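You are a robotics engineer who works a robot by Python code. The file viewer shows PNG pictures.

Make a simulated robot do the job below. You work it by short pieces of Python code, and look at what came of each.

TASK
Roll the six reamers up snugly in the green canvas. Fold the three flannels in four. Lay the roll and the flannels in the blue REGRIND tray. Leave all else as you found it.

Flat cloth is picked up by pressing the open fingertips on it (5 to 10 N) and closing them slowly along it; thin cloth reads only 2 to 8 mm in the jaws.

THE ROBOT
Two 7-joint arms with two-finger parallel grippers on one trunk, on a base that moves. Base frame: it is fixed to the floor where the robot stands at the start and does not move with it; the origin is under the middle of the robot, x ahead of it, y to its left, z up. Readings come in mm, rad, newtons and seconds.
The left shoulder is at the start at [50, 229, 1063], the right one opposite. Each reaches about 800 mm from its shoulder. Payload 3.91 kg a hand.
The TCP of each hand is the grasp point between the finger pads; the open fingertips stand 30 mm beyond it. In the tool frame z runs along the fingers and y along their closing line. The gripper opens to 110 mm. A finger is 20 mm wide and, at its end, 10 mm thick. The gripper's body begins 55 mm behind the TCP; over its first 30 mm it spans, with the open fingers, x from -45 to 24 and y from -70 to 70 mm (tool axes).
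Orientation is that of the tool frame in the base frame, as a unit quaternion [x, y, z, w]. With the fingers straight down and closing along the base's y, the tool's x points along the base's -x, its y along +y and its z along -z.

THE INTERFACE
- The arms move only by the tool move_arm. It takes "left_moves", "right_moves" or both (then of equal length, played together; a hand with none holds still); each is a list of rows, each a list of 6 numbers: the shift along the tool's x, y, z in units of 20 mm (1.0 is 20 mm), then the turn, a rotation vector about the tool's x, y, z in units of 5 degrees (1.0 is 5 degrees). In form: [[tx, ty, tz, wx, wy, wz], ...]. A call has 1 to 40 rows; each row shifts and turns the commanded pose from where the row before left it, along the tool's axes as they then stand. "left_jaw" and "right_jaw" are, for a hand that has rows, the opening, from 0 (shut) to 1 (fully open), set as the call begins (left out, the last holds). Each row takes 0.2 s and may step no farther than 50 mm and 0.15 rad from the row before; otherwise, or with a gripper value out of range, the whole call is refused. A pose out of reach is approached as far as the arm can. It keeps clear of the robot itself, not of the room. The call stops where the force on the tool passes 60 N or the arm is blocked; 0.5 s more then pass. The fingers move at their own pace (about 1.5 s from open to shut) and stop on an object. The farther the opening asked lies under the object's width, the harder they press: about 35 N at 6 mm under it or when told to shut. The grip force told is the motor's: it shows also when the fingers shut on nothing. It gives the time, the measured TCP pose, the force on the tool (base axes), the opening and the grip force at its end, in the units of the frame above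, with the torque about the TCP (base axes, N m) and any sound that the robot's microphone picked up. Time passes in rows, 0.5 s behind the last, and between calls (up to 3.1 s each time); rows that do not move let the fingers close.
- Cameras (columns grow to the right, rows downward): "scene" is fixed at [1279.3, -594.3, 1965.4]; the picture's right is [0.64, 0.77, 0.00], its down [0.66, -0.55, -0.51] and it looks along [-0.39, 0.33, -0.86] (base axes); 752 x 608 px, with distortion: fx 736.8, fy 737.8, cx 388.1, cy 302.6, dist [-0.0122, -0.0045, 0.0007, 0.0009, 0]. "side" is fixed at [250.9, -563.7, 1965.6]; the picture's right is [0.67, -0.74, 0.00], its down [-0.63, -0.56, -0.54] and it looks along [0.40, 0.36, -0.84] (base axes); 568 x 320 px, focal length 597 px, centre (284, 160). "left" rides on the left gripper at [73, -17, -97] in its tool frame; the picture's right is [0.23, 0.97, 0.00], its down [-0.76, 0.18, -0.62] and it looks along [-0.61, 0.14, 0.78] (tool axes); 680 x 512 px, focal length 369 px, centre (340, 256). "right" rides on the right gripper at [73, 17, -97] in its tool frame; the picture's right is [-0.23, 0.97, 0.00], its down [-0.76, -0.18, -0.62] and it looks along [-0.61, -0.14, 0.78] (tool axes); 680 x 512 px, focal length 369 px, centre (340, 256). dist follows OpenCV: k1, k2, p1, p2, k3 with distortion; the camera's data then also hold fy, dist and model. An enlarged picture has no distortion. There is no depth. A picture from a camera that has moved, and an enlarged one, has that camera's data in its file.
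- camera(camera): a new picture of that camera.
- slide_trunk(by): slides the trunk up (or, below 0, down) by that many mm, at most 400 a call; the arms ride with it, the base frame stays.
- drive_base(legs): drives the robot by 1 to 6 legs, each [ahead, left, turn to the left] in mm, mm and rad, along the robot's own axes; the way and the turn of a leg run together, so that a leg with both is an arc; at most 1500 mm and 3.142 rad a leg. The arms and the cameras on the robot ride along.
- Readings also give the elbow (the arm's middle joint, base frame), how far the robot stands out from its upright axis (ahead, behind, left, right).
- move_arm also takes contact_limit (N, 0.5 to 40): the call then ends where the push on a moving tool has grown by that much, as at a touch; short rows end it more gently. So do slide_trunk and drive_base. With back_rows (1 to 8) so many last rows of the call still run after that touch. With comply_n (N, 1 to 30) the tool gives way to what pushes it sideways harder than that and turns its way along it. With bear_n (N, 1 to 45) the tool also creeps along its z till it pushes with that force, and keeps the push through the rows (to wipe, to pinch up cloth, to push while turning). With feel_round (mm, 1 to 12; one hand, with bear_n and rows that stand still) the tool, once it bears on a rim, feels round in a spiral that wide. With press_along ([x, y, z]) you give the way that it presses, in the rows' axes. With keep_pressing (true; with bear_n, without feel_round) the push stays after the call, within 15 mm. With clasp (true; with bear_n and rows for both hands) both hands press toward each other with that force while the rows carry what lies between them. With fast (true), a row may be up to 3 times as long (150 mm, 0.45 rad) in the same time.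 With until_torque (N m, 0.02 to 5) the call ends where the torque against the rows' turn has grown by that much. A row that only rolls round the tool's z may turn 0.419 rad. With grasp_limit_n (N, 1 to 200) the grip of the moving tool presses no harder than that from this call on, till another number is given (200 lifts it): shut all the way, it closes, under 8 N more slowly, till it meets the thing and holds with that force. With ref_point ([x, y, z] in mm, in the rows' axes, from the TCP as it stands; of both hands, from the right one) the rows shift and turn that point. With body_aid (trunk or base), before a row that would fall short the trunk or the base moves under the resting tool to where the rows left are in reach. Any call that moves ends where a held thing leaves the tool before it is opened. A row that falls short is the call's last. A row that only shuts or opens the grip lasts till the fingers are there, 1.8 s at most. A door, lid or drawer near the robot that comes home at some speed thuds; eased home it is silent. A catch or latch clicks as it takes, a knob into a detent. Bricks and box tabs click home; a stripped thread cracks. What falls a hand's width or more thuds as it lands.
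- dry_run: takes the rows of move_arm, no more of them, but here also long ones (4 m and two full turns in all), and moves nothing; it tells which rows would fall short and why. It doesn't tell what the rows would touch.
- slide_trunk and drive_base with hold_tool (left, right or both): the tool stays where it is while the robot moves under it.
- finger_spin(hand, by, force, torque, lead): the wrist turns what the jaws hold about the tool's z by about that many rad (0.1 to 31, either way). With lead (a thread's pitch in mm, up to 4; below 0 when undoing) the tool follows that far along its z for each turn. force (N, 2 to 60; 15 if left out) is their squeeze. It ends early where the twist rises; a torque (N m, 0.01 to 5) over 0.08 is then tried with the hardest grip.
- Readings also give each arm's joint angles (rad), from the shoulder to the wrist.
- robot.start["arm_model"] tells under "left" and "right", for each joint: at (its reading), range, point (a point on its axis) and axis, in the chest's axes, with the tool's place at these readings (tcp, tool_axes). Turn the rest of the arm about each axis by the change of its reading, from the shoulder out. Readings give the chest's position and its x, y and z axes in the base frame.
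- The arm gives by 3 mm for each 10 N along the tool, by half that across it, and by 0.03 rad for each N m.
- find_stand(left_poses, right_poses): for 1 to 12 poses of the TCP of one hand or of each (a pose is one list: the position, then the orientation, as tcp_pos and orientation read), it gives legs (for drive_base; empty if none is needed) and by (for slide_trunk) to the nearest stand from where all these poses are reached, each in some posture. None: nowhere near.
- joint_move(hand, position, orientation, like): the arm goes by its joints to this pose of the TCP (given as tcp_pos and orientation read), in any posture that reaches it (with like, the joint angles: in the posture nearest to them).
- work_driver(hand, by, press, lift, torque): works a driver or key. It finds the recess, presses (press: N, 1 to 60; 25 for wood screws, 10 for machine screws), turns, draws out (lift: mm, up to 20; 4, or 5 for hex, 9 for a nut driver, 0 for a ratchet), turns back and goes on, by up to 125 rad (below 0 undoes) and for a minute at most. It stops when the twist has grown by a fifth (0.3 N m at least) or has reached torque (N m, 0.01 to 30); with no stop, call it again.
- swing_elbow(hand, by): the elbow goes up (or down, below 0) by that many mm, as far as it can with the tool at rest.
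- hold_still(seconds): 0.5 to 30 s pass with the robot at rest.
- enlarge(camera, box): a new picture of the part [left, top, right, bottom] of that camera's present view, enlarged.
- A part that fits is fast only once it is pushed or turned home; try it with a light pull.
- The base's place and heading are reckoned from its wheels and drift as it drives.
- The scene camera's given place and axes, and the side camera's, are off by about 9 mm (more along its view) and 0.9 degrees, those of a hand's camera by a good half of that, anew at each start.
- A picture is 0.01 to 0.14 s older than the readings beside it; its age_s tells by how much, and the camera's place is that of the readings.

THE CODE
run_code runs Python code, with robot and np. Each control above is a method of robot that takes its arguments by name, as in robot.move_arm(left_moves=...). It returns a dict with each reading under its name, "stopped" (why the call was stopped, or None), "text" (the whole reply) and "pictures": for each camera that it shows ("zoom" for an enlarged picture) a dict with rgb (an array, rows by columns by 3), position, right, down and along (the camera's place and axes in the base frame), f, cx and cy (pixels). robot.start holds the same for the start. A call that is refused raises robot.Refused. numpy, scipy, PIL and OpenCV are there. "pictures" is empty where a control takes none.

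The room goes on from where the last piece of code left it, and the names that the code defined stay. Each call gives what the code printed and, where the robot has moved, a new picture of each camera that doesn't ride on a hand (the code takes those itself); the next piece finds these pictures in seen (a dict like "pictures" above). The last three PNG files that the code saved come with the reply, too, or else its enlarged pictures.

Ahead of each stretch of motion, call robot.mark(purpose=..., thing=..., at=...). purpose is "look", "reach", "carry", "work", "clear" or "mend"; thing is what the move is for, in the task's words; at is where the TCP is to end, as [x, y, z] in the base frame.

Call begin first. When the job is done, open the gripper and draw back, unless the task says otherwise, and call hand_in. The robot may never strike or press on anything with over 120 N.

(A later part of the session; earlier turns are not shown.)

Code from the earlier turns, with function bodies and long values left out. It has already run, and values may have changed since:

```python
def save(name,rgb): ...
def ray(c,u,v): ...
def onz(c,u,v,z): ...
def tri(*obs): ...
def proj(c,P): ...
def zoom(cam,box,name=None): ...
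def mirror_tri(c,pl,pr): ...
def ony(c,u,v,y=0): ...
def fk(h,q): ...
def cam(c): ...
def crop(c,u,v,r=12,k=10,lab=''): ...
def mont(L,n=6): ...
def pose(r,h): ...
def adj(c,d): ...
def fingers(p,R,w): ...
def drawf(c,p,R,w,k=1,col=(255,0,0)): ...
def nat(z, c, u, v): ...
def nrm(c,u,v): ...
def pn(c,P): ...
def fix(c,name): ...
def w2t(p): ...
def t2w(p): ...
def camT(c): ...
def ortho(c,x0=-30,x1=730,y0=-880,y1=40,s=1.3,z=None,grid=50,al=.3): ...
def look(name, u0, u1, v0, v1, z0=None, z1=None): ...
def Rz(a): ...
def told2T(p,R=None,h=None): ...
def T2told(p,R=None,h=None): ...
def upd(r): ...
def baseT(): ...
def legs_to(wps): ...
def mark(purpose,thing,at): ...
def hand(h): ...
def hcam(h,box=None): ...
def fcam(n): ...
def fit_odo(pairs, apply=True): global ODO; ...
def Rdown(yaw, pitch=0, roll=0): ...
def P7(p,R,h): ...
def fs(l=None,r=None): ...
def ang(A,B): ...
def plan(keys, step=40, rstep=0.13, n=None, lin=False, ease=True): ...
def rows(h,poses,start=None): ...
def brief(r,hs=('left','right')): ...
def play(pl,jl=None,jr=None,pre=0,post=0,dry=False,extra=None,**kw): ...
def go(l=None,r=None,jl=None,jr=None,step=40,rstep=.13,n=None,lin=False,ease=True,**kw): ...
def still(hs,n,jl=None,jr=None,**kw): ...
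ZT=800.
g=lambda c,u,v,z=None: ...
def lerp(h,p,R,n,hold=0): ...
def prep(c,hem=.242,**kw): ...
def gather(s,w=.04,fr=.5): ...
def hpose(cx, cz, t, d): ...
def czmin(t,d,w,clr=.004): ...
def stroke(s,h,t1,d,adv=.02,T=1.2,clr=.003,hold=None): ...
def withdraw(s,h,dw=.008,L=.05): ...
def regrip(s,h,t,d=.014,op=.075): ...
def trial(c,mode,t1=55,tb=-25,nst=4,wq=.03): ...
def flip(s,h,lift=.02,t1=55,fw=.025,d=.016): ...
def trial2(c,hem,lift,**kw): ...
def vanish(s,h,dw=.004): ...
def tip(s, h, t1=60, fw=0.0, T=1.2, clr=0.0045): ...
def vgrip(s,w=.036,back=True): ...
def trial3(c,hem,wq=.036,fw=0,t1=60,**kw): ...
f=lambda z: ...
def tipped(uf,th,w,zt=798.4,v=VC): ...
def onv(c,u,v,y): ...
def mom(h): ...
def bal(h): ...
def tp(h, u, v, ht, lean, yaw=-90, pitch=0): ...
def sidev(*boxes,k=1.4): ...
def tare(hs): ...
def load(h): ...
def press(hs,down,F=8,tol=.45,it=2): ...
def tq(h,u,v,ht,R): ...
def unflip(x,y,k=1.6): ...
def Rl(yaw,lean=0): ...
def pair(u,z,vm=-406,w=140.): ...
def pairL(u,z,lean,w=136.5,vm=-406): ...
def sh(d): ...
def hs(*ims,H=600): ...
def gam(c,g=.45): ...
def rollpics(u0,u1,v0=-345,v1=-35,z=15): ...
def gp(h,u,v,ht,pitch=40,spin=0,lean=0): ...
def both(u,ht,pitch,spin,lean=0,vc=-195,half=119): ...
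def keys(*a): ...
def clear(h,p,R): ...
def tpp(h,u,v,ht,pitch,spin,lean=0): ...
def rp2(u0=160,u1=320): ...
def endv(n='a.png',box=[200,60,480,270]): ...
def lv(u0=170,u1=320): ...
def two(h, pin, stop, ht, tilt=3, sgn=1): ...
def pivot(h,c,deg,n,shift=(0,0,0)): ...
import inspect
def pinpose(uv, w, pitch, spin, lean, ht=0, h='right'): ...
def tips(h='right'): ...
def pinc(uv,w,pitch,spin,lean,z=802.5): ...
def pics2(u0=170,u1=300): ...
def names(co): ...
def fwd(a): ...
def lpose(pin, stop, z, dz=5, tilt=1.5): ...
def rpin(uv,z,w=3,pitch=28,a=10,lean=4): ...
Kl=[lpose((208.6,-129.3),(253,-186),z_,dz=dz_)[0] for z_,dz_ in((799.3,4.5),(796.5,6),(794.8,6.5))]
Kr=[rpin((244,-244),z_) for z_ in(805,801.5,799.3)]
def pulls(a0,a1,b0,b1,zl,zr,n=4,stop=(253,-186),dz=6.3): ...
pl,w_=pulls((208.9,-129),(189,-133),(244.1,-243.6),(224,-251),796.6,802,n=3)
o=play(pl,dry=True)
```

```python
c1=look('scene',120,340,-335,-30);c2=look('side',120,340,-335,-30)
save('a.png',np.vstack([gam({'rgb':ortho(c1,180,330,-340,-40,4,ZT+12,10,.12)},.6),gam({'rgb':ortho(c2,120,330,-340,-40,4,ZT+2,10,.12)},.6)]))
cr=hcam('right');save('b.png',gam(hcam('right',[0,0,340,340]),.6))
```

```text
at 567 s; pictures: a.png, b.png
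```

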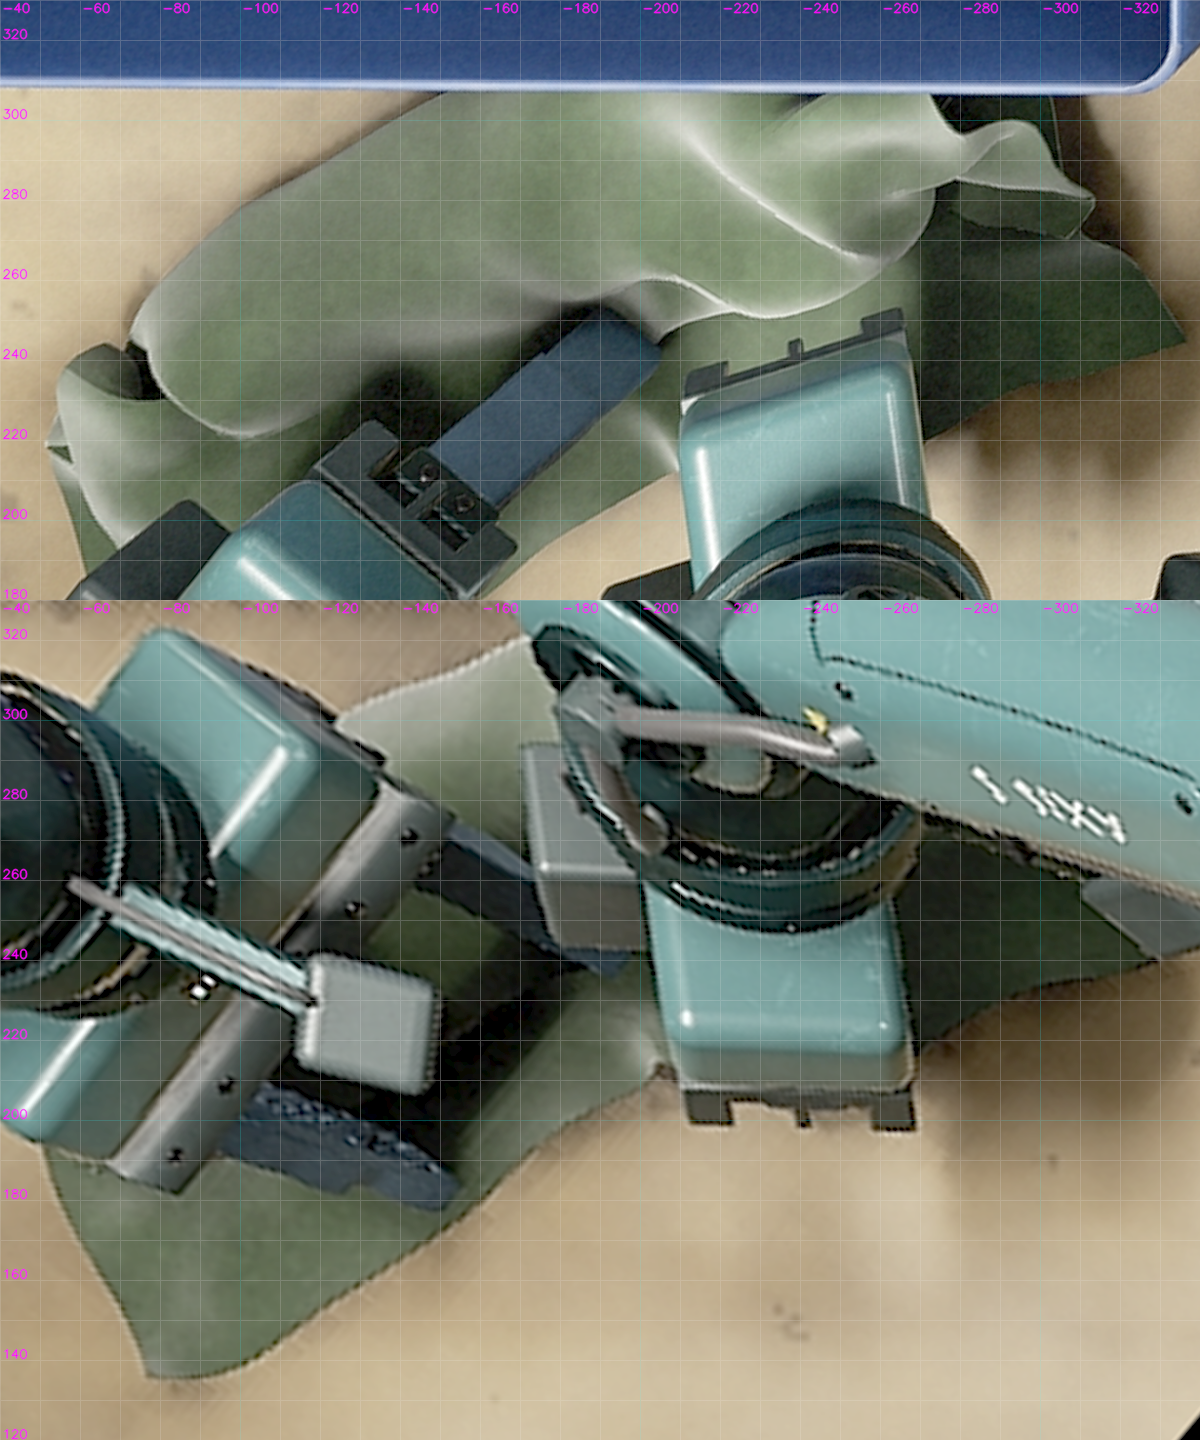

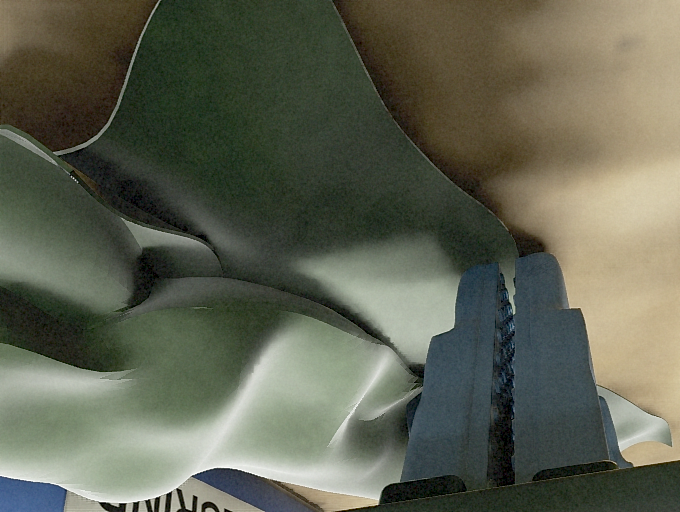

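```python
def rig(pt,deg,sh_,c=(235,-130)):
    c=np.array(c,float);Q=Rz(np.radians(deg))[:2,:2];return c+Q@(np.array(pt,float)-c)+sh_
def drag(a0,a1,b0,b1,s0,s1,deg,sh_,zl,zr,n,ar0,dz=6.4):
    Kl=[];Kr=[]
    for t in list(np.linspace(0,1,n+1)[1:])+[1]:
        t=t*t*(3-2*t)*.5+t*.5
        L_=lambda x,y:rig(np.array(x)+(np.array(y)-x)*t,deg*t,np.array(sh_)*t)
        q,w_=lpose(L_(a0,a1),L_(s0,s1),zl,dz=dz);Kl.append(q)
        Kr.append(rpin(L_(b0,b1),zr,a=ar0+deg*t*.6))
    return {'left':Kl,'right':Kr},w_
a0=(190.2,-133.3);s0=(253.7,-186.8);b0=(225.5,-250)
pl,w_=drag(a0,a0,b0,(219,-260),s0,s0,-19,(-35,0),797,802.1,8,10);print(w_,pl['left'][-1][0],pl['right'][-1][0])
o=play(pl,dry=True)
if 'every row' in o['text']:
    mark('work','green canvas: draw the roll clear of the tray and square it',pl['left'][-1][0])
    play(pl);print(load('left'),load('right'));tips('left');tips('right')
def pics3(u0=90,u1=300):
    cr=hcam('right');cl=hcam('left')
    save('a.png',hs(gam(cr,.5),gam(cl,.5)))
    c1=look('scene',u0,u1,-345,-30);c2=look('side',u0,u1,-345,-30)
    save('b.png',np.vstack([gam({'rgb':ortho(c1,u0,u1,-350,-30,3.5,ZT+10,10,.12)},.6),gam({'rgb':ortho(c2,u0,u1,-350,-30,3.5,ZT+2,10,.12)},.6)]))
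pics3()
```

```text
63.27940921980657 [ 168.8 -156.9  830.4] [ 133.1 -252.7  834. ]
9 rows: every row is in reach
left [ 169.1 -157.9  831. ] z [0.02, -0.08, -1.0] F [ 2.7 -1.4  9.3] w 63.3 g 0.0
right [ 133.4 -253.3  834.2] z [-0.05, 0.47, -0.88] F [2.4 2.3 6.7] w 2.7 g 1.4
t 572.4 ["left joints allow a turn about the tool's z of: [4.363, -1.396]", "right joints allow a turn about the tool's z of: [1.047, -6.109]", 'stops so far: 1']
(np.float64(-0.3405743965142326), np.float64(8.51239408741257)) (np.float64(0.06483414979160582), np.float64(4.751754818266775))
1 -10 [ 162.  -128.   798.5] [ 156.9 -119.4  797.7]
1 10 [ 144.8 -138.2  799. ] [ 139.7 -129.7  798.2]
-1 -10 [ 194.5 -182.1  803.2] [ 199.6 -190.6  803.9]
-1 10 [ 177.3 -192.3  803.7] [ 182.5 -200.9  804.4]
1 -10 [ 131.1 -230.2  812.6] [ 121.2 -230.   813.3]
1 10 [ 130.  -247.8  803.2] [ 120.1 -247.6  803.9]
-1 -10 [ 133.8 -230.3  812.5] [ 143.8 -230.5  811.8]
-1 10 [ 132.7 -247.9  803. ] [ 142.7 -248.1  802.3]
at 574 s; pictures: scene, side, a.png, b.png
```

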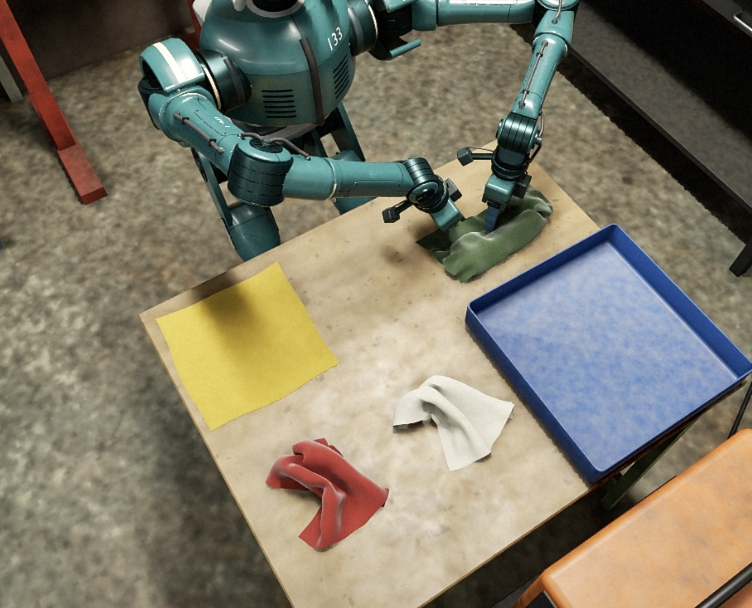

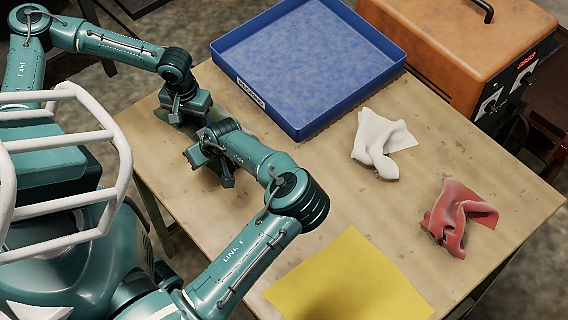

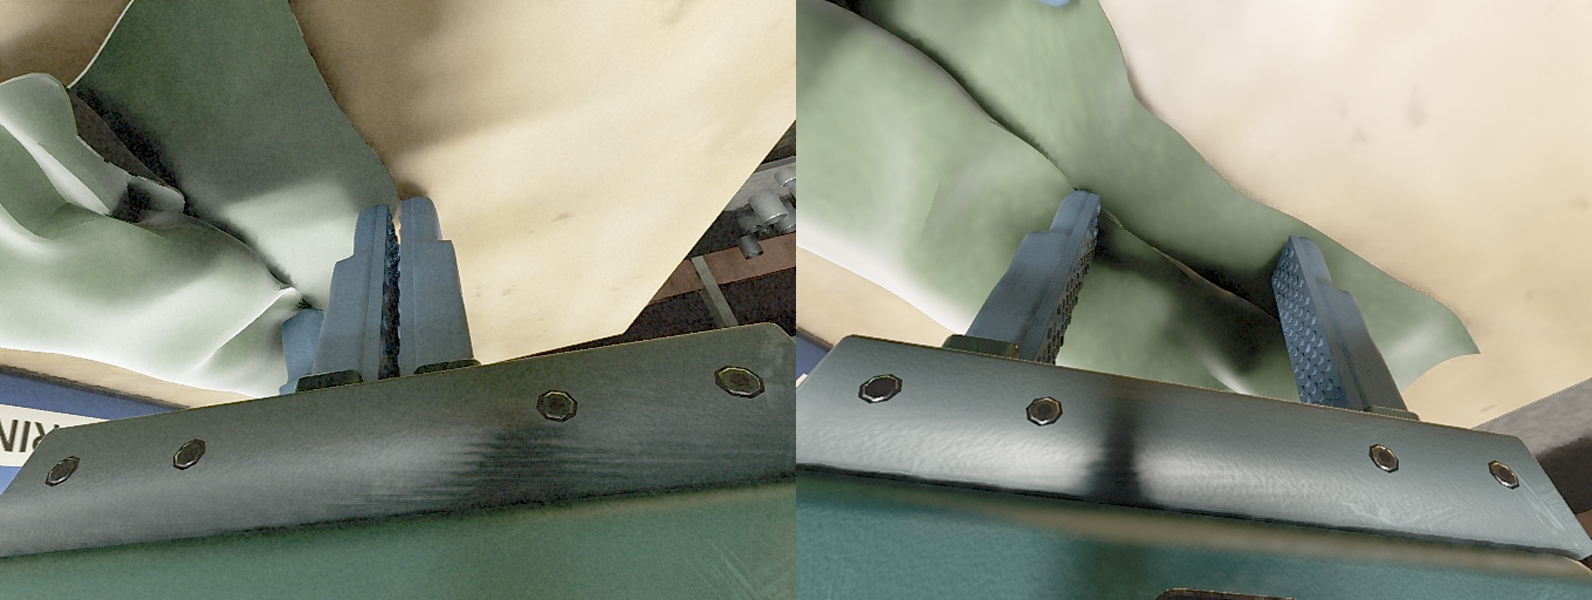

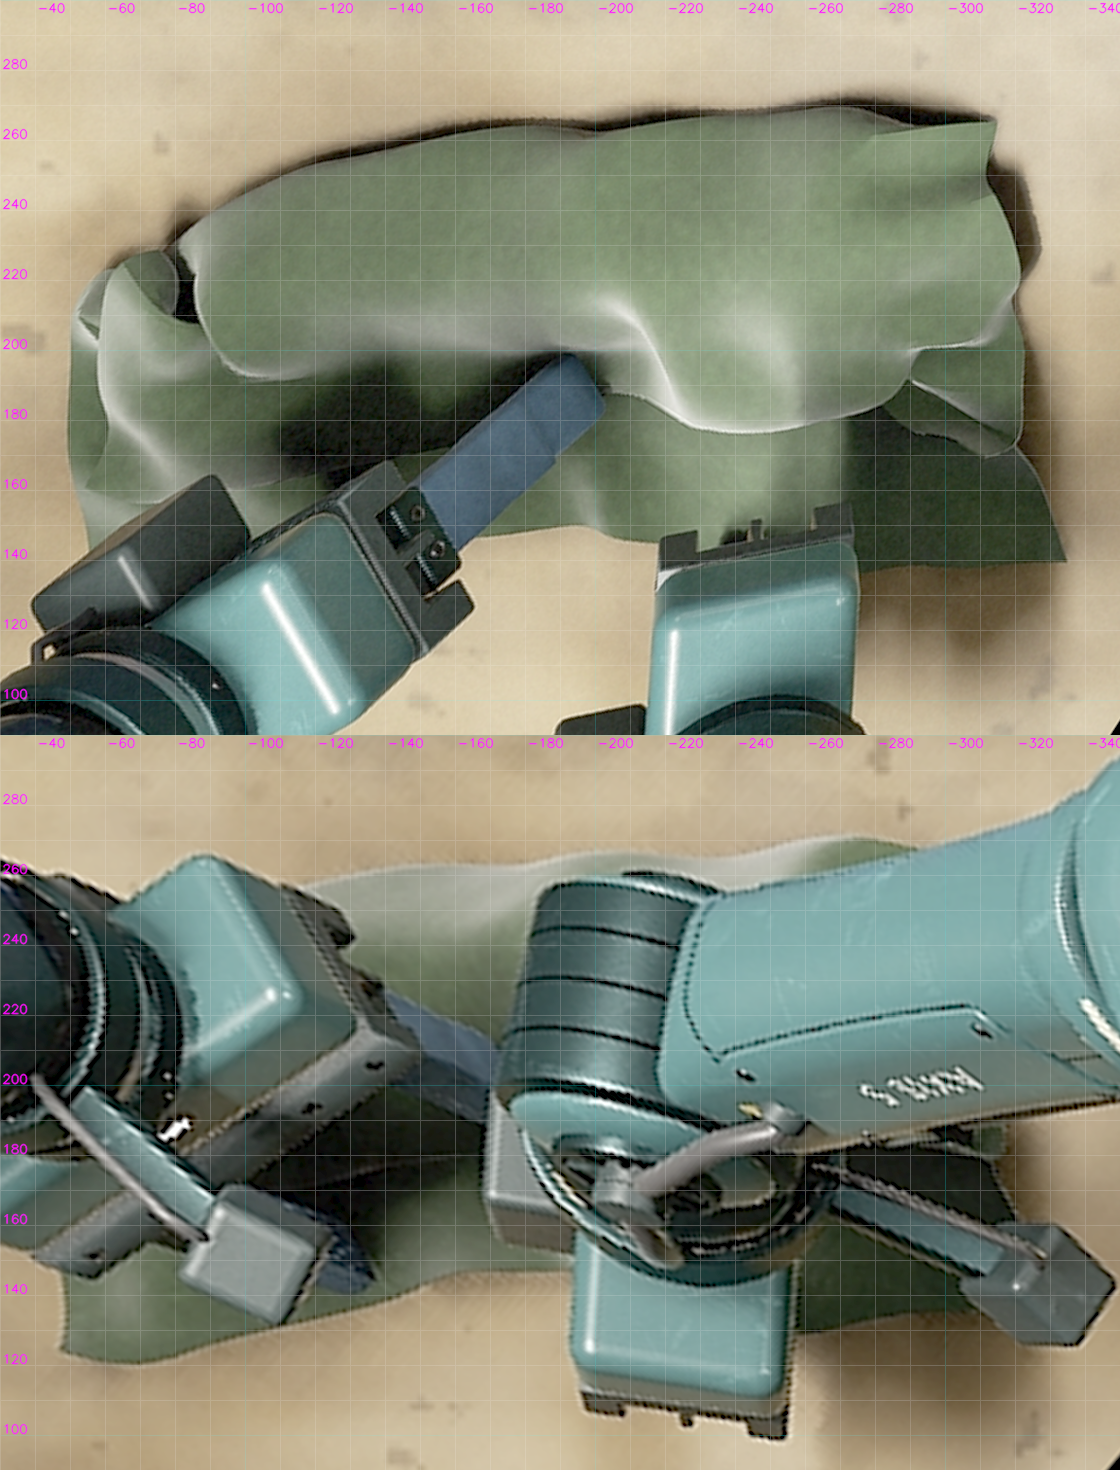

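```python
a0=(156.9,-119.4);s0=(199.6,-190.6);b0=(142.7,-248.1)
pl,w_=drag(a0,(139,-117),b0,(116,-252),s0,s0,0,(0,0),797.2,801.0,5,-1.4,dz=7);print(w_,pl['left'][-1][0],pl['right'][-1][0])
o=play(pl,dry=True)
if 'every row' in o['text']:
    mark('work','green canvas: pull the tail to tighten the roll',pl['left'][-1][0])
    play(pl,jl=w_);print(load('left'),load('right'));tips('left');tips('right');pics3()
```

```text
75.5945605147071 [ 160.8 -157.9  830.9] [ 106.6 -257.   832.9]
6 rows: every row is in reach
left [ 161.4 -158.   831.6] z [0.03, -0.08, -1.0] F [ 2.4 -0.7 13.1] w 74.7 g 0.0
right [ 108.  -257.   833.6] z [-0.05, 0.47, -0.88] F [4.9 1.9 8.7] w 3.0 g 2.5
t 579.4 ["left joints allow a turn about the tool's z of: [4.538, -1.222]", "right joints allow a turn about the tool's z of: [0.873, -6.109]", 'stops so far: 1']
(np.float64(-0.43451323075244097), np.float64(12.332393166336992)) (np.float64(0.00291337408618203), np.float64(6.795121930809292))
1 -10 [ 146.5 -125.1  798.6] [ 140.2 -117.4  797.9]
1 10 [ 130.9 -137.7  799.1] [ 124.6 -130.   798.4]
-1 -10 [ 193.5 -182.8  804.3] [ 199.8 -190.6  805. ]
-1 10 [ 178.  -195.4  804.8] [ 184.3 -203.2  805.5]
1 -10 [ 105.6 -234.   812. ] [  95.7 -233.7  812.6]
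1 10 [ 104.5 -251.6  802.6] [  94.6 -251.3  803.3]
-1 -10 [ 108.6 -234.   811.8] [ 118.6 -234.3  811.1]
-1 10 [ 107.5 -251.7  802.4] [ 117.5 -251.9  801.7]
at 580 s; pictures: scene, side, a.png, b.png
```

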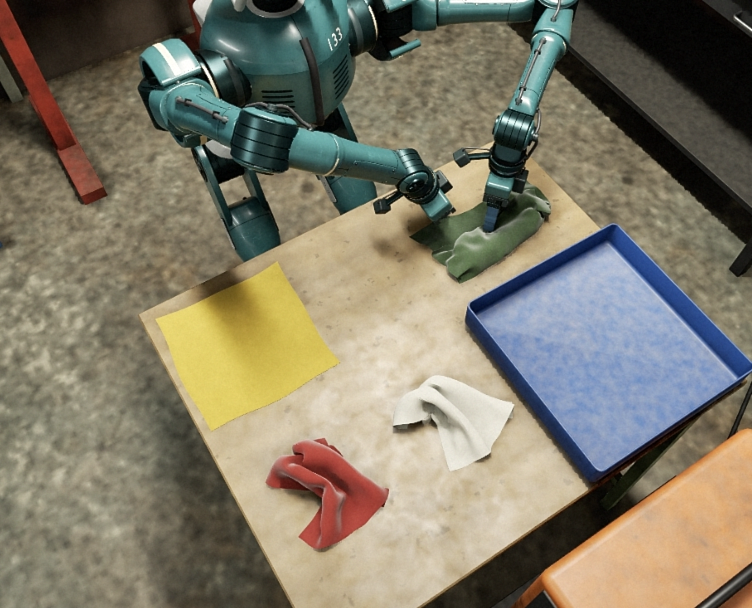

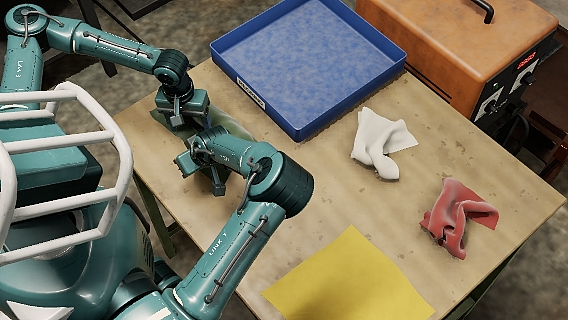

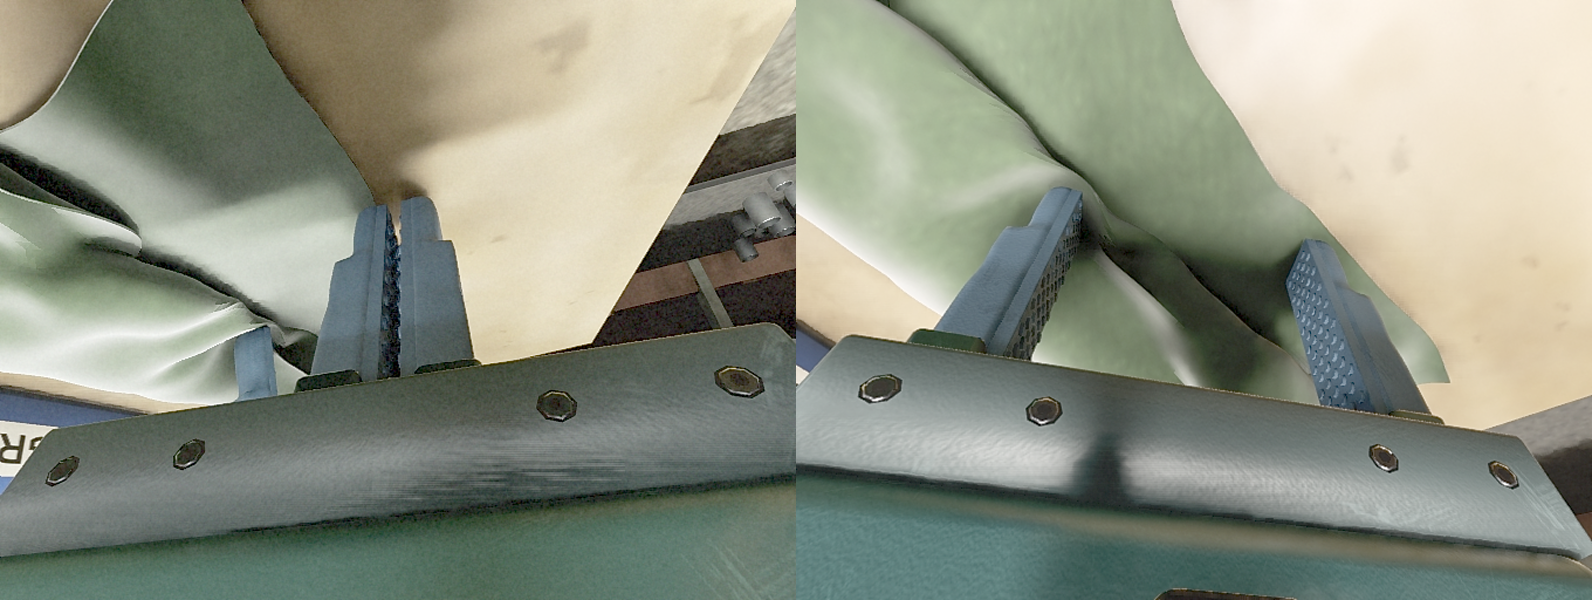

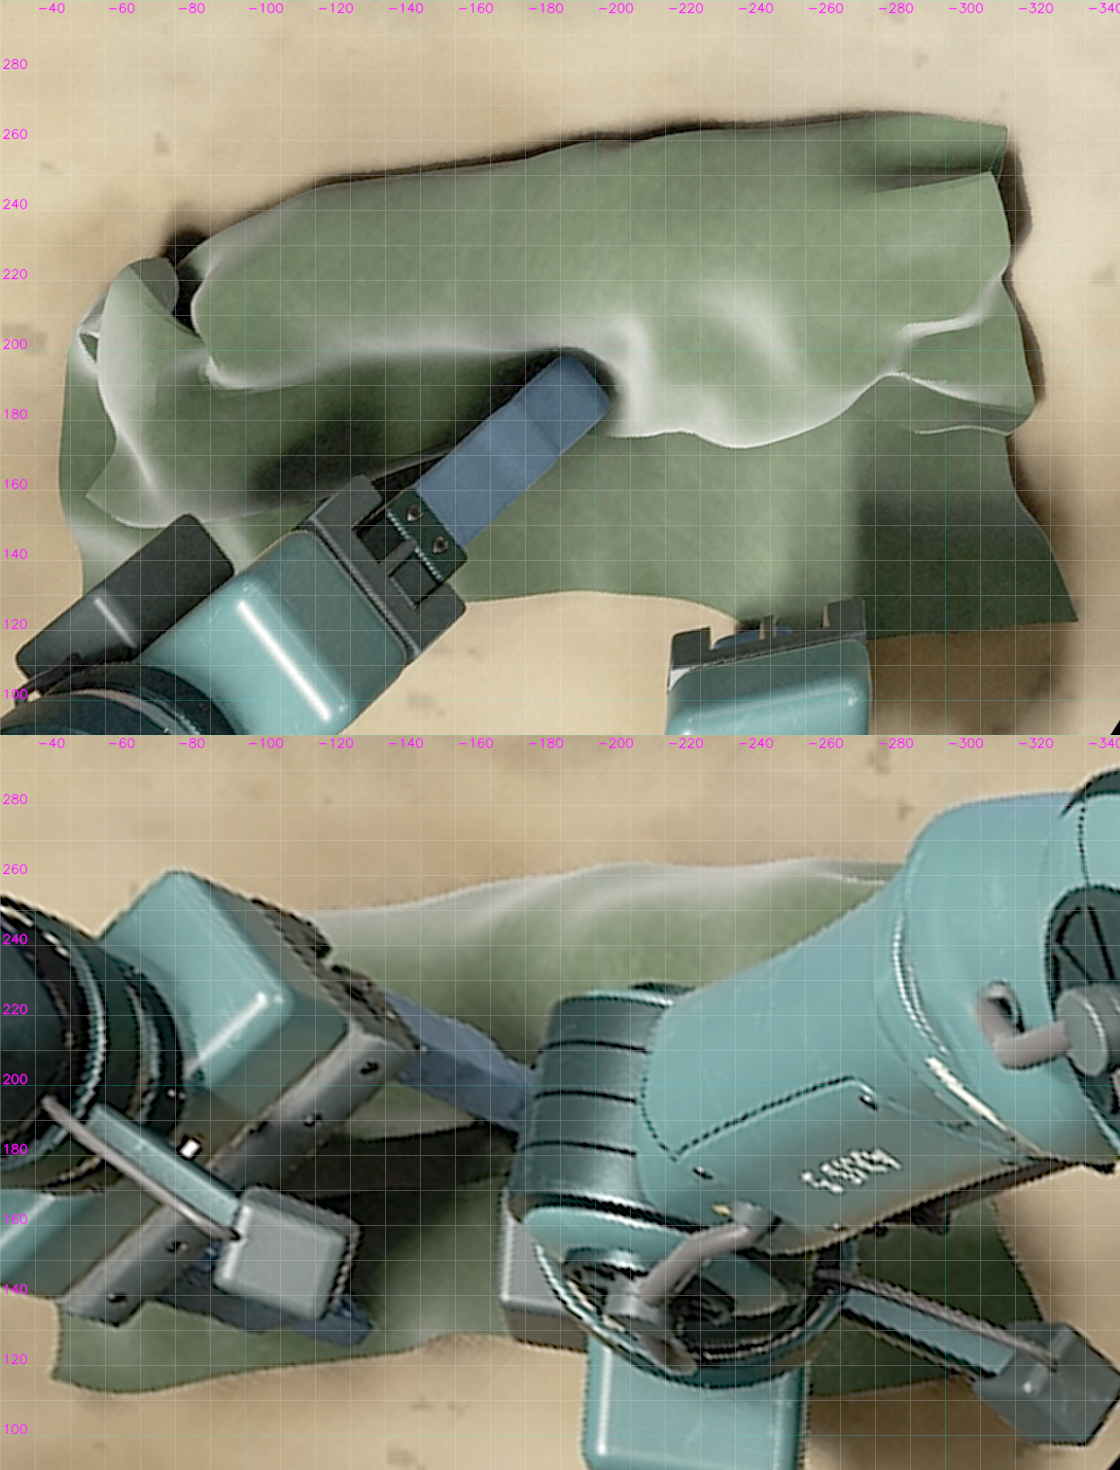

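```python
save('a.png',gam(hcam('right',[0,100,280,340]),.55))
save('b.png',gam(hcam('left',[160,120,480,360]),.5))
save('c.png',hs(gam(look('scene',150,260,-130,-35),.6),gam(look('scene',150,270,-335,-240),.6)))
```

```text
at 580 s; pictures: a.png, b.png, c.png
```

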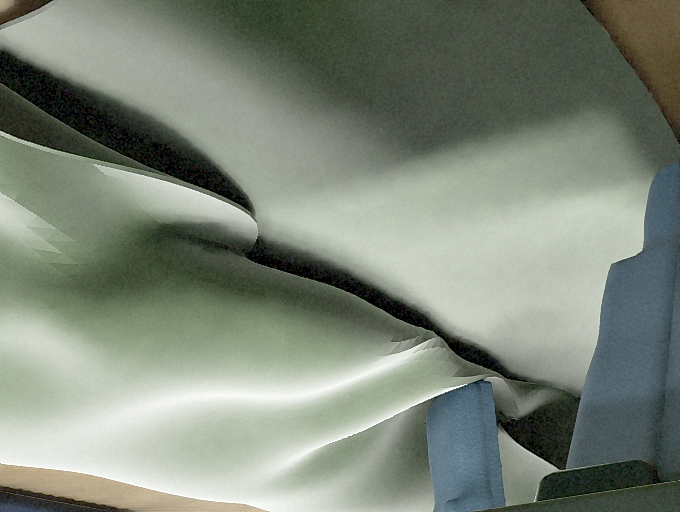

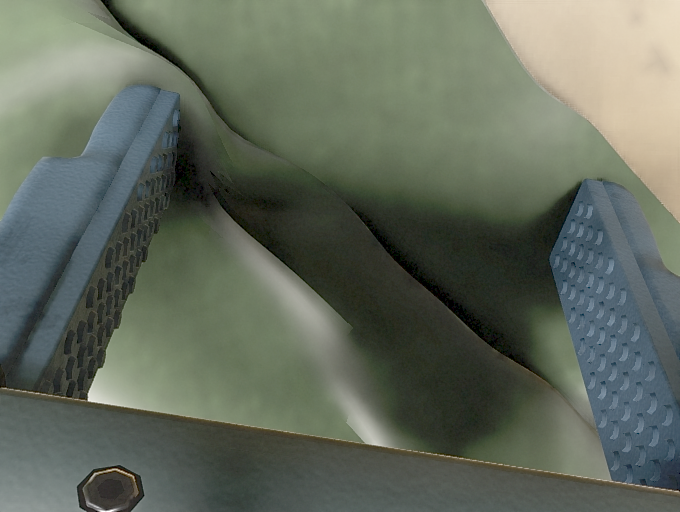

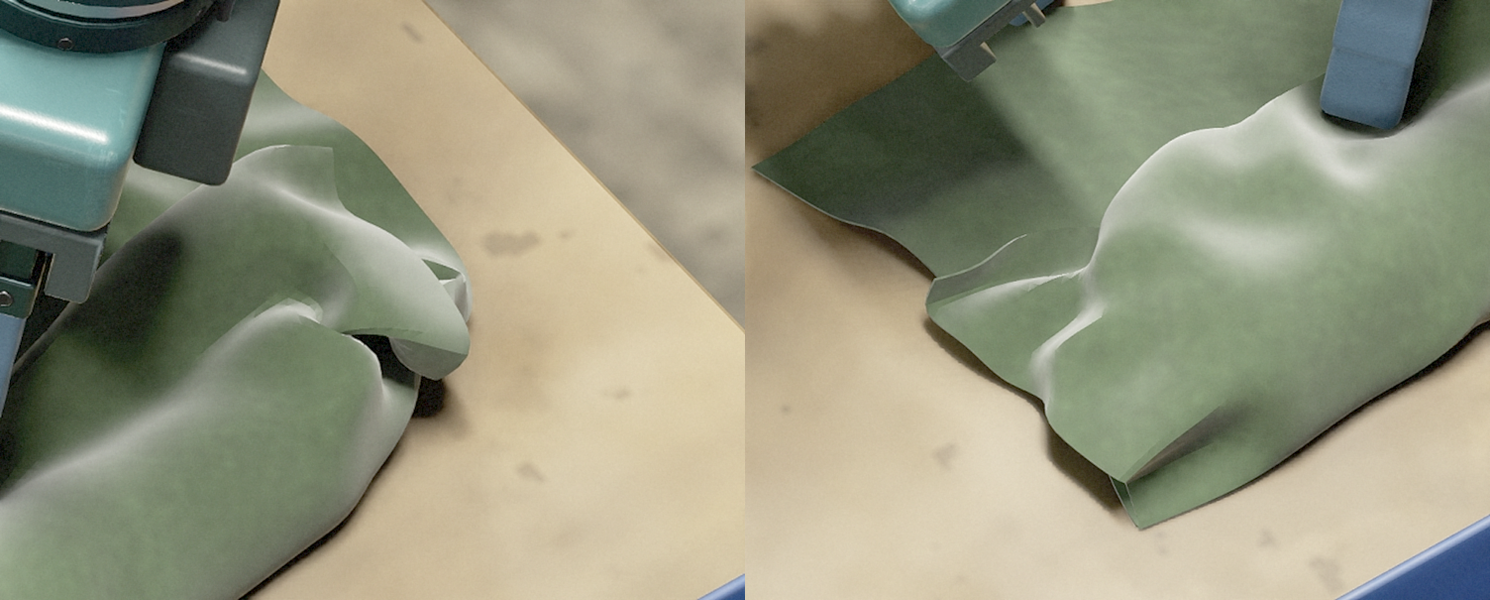

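```python
a0=(140.2,-117.4);s0=(199.8,-190.6);b0=(117.5,-251.9)
pl,w_=drag(a0,a0,b0,b0,s0,s0,-3,(-80,-4),798.3,801.2,7,-1.4,dz=7);print(w_,pl['left'][-1][0],pl['right'][-1][0])
o=play(pl,dry=True)
if 'every row' in o['text']:
    mark('mend','green canvas: draw it back to re-lay the flap',pl['left'][-1][0])
    play(pl);print(load('left'),load('right'));tips('left');tips('right');pics3(10,220)
```

```text
74.65410714807891 [  80.1 -158.2  832. ] [  21.7 -254.3  833.1]
8 rows: right hand would fall short: row 7 (row 7: the arm would meet the robot's body; short by 6.0 mm and 0.0 rad; another posture of the arm reaches the last pose; with body_aid the robot looks for a place from which the rows are in reach)
at 580 s; pictures: scene, side
```

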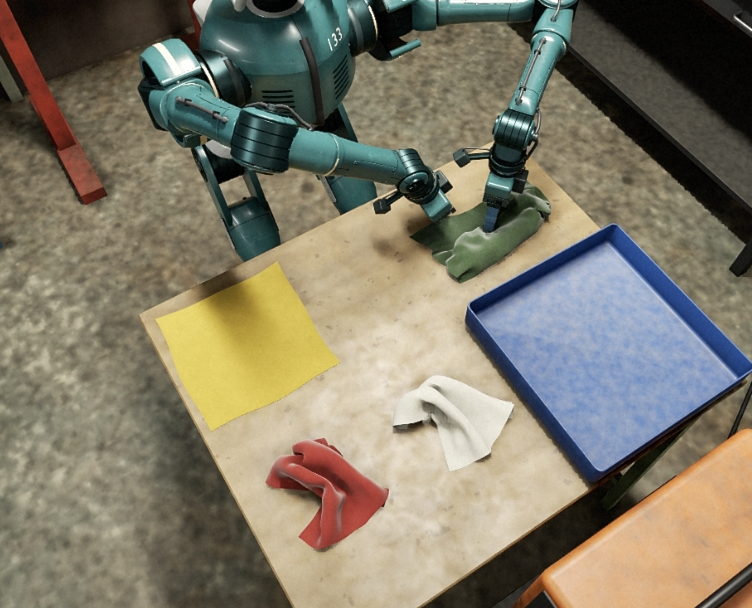

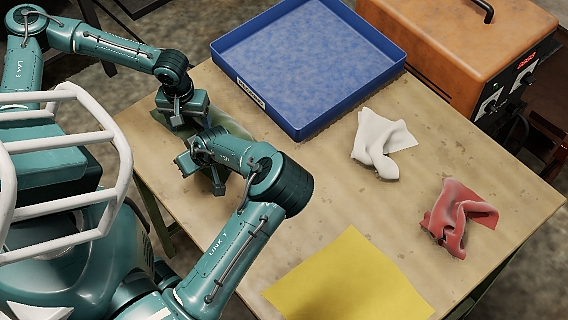

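```python
pl,w_=drag(a0,a0,b0,b0,s0,s0,-3,(-68,-2),798.3,801.2,6,-1.4,dz=7);print(w_,pl['left'][-1][0],pl['right'][-1][0])
o=play(pl,dry=True)
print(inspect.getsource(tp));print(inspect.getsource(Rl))
for yw in(0,-180):
    o=go(l=[tp('left',100,-100,60,0,20),tp('left',62,-65,0,0,0)],r=[tp('right',100,-300,60,0,-180 if yw else -180),tp('right',120,-320,60,0,yw*.5-90),tp('right',66,-312,0,0,yw)],dry=True,step=45,rstep=.145)
```

```text
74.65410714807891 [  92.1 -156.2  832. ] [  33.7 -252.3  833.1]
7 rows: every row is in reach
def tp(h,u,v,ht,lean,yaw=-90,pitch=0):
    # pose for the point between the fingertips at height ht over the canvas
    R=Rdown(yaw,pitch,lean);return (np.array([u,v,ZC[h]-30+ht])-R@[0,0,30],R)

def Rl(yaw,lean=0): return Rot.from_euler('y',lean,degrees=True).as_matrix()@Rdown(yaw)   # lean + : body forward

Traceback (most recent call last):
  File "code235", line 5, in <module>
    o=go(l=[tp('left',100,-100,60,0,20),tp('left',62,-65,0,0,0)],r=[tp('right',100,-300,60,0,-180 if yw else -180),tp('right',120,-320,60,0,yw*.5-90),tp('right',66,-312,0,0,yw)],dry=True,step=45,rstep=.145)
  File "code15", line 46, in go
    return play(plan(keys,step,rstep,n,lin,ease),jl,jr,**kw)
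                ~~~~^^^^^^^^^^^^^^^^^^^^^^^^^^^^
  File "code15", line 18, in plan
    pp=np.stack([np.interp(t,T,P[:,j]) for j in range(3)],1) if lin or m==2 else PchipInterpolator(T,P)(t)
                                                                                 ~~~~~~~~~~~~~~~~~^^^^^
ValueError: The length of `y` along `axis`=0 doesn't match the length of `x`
at 580 s; pictures: scene, side
```

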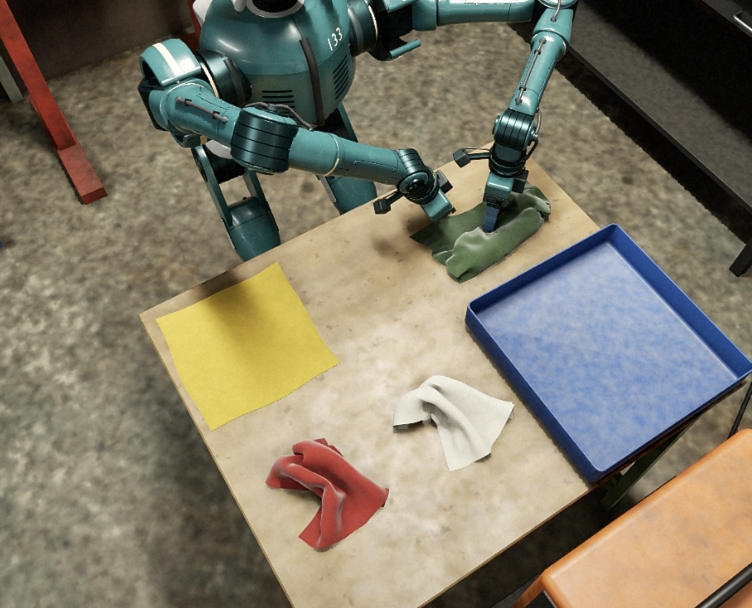

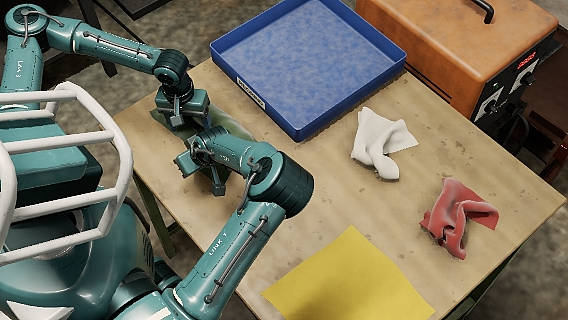

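```python
o=go(l=[tp('left',100,-100,60,0,20),tp('left',80,-75,50,0,10),tp('left',62,-65,0,0,0)],r=[tp('right',100,-300,60,0,-230),tp('right',90,-320,50,0,-180),tp('right',66,-312,0,0,-180)],dry=True,step=45,rstep=.145)
o=go(r=[tp('right',100,-300,60,0,-230),tp('right',120,-320,60,0,-120),tp('right',100,-320,50,0,-20),tp('right',66,-312,0,0,0)],dry=True,step=45,rstep=.4)
```

```text
16 rows: every row is in reach
36 rows: every row is in reach
at 580 s; pictures: scene, side
```

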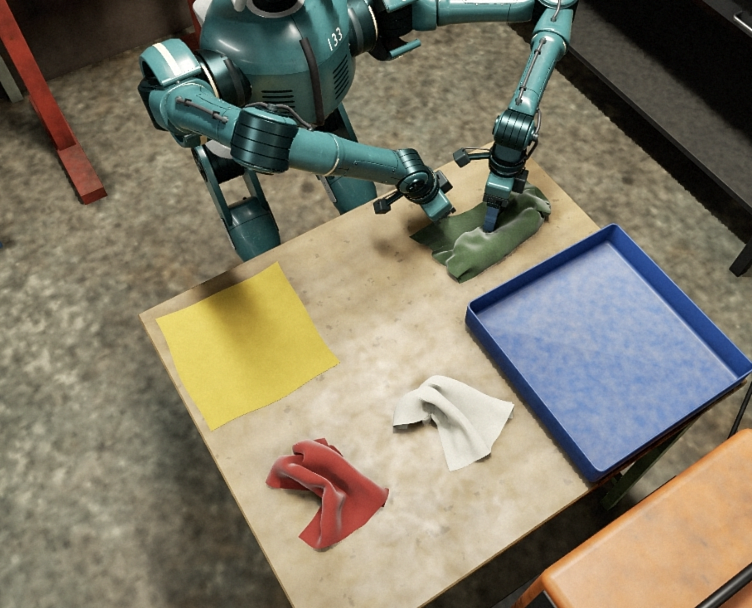

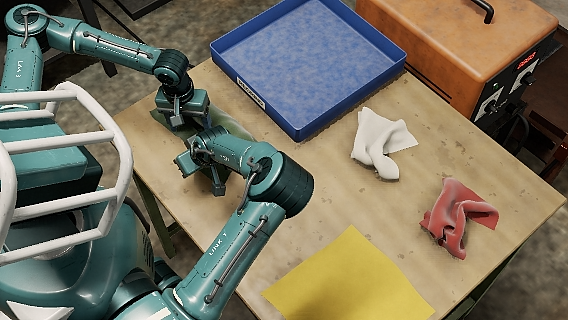

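```python
mark('mend','green canvas: draw it back to re-lay the flap',pl['left'][-1][0])
play(pl)
pL,RL=hand('left');pr,Rr=hand('right')
Kl=[(pL+[0,0,14],RL),tp('left',98,-110,48,0,18),tp('left',108,-75,55,0,0)]
Kr=[(pr+[0,0,14],Rr),tp('right',80,-275,48,0,-235),tp('right',112,-298,55,0,-180)]
o=go(l=Kl,r=Kr,dry=True,rstep=.145)
if 'every row' in o['text']:
    mark('reach','green canvas: corners of the flap',Kl[-1][0])
    go(l=Kl,r=Kr,rstep=.145,jr=38);pics3(20,230)
```

```text
left [  91.6 -157.   832.1] z [0.01, -0.08, -1.0] F [ 2.2 -1.6 10.8] w 74.7 g 0.1
right [  32.9 -253.1  832.9] z [-0.04, 0.47, -0.88] F [3.7 1.2 7.7] w 2.7 g 1.7
t 581.4 ["left joints allow a turn about the tool's z of: [4.712, -1.222]", "right joints allow a turn about the tool's z of: [0.0, -6.283]", 'stops so far: 1']
15 rows: every row is in reach
left [106.5 -73.1 878.1] z [0.0, -0.01, -1.0] F [ 0.6 -0.2  0.6] w 75.3 g 0.1
right [ 109.8 -297.7  883.8] z [-0.01, -0.0, -1.0] F [-0.4  0.1  0.6] w 37.8 g 0.0
t 584.8 ["left joints allow a turn about the tool's z of: [3.665, -2.094]", "right joints allow a turn about the tool's z of: [1.745, -4.538]", 'stops so far: 1']
at 587 s; pictures: scene, side, a.png, b.png
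```

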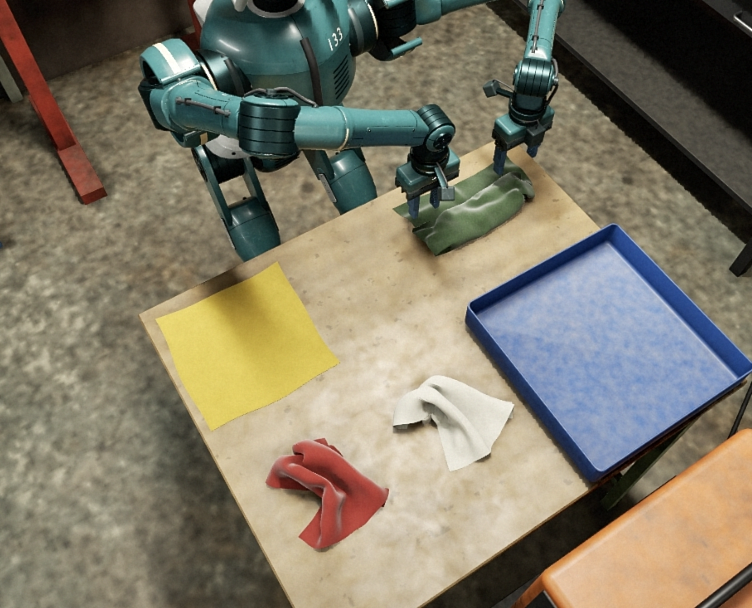

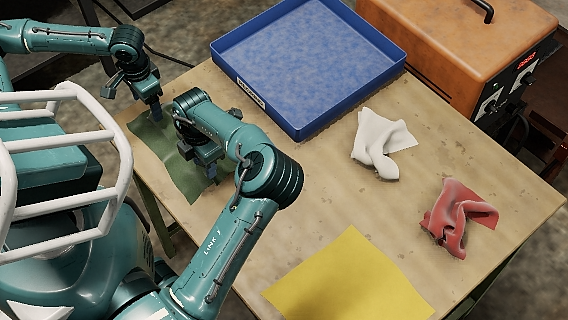

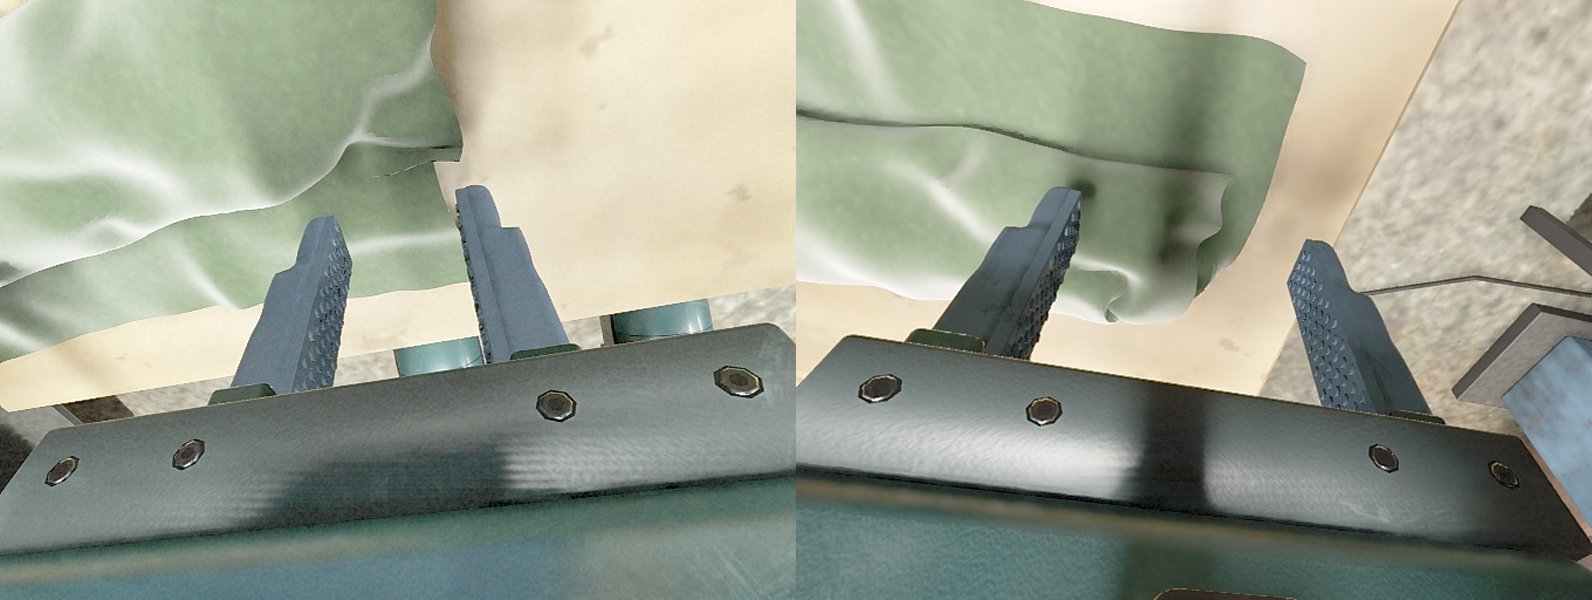

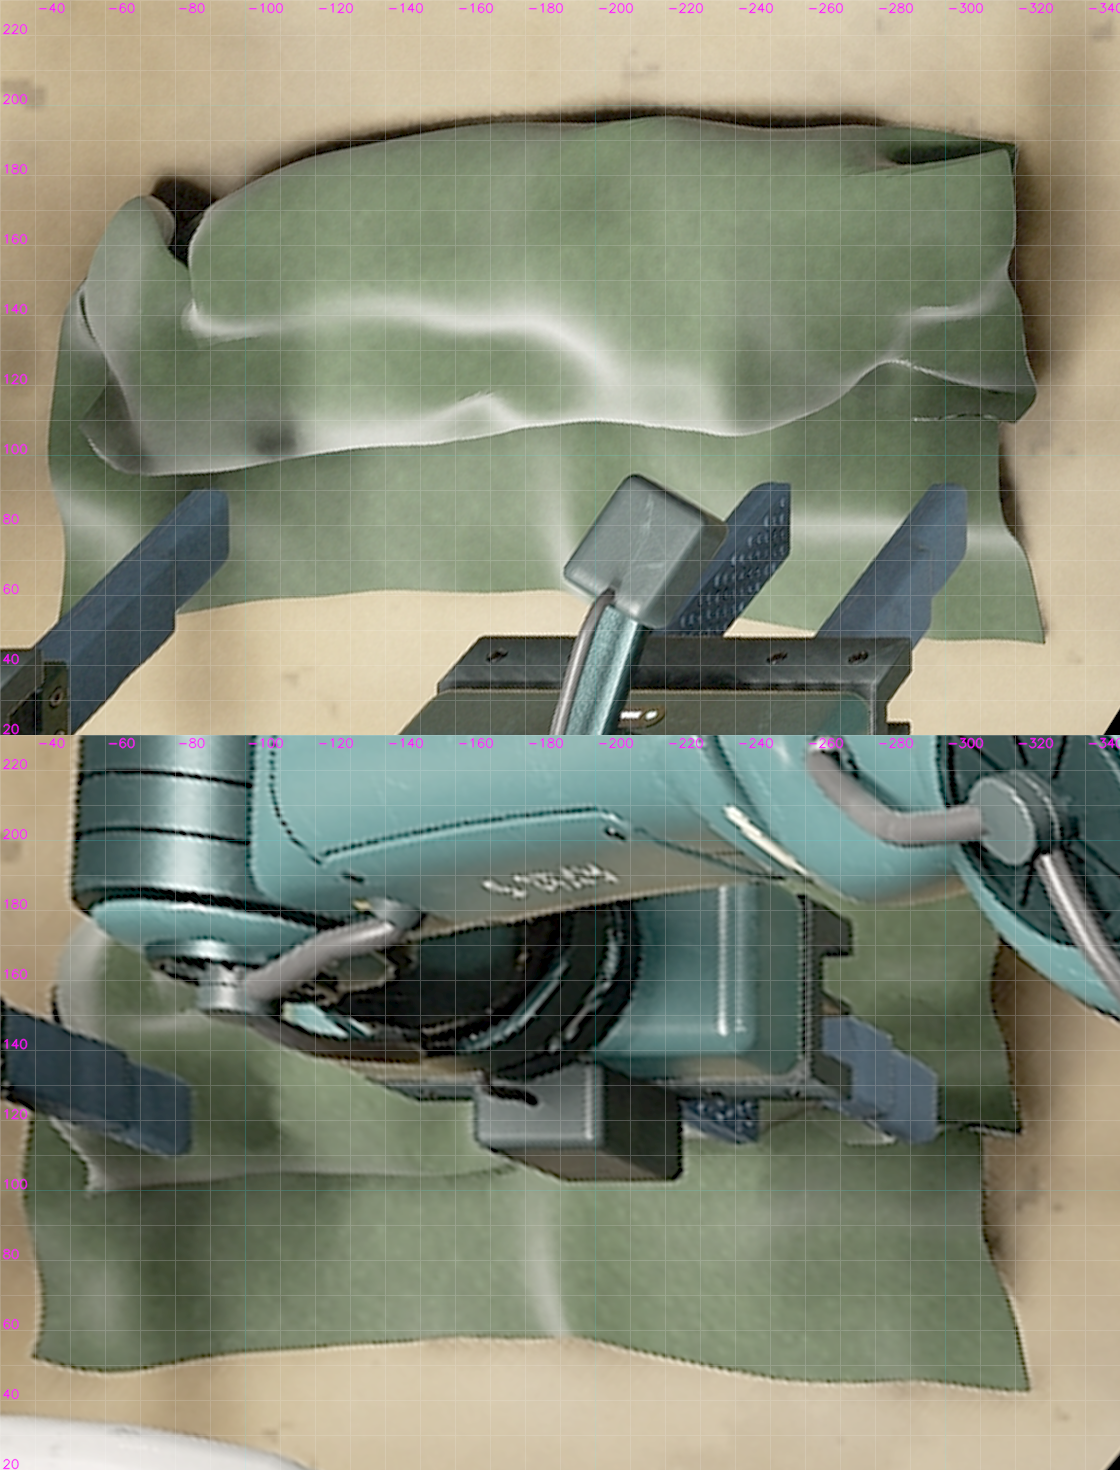

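```python
zl=hcam('left',[230,110,430,290]);zr=hcam('right',[240,30,440,210])
save('a.png',hs(gam(zl,.7)[::-1,::-1],gam(zr,.7)))
save('b.png',hs(gam(look('side',80,190,-120,-30),.6),gam(look('scene',80,190,-120,-30),.6)))
save('c.png',hs(gam(look('side',90,200,-330,-250),.6),gam(look('scene',90,200,-330,-250),.6)))
```

```text
at 588 s; pictures: a.png, b.png, c.png
```

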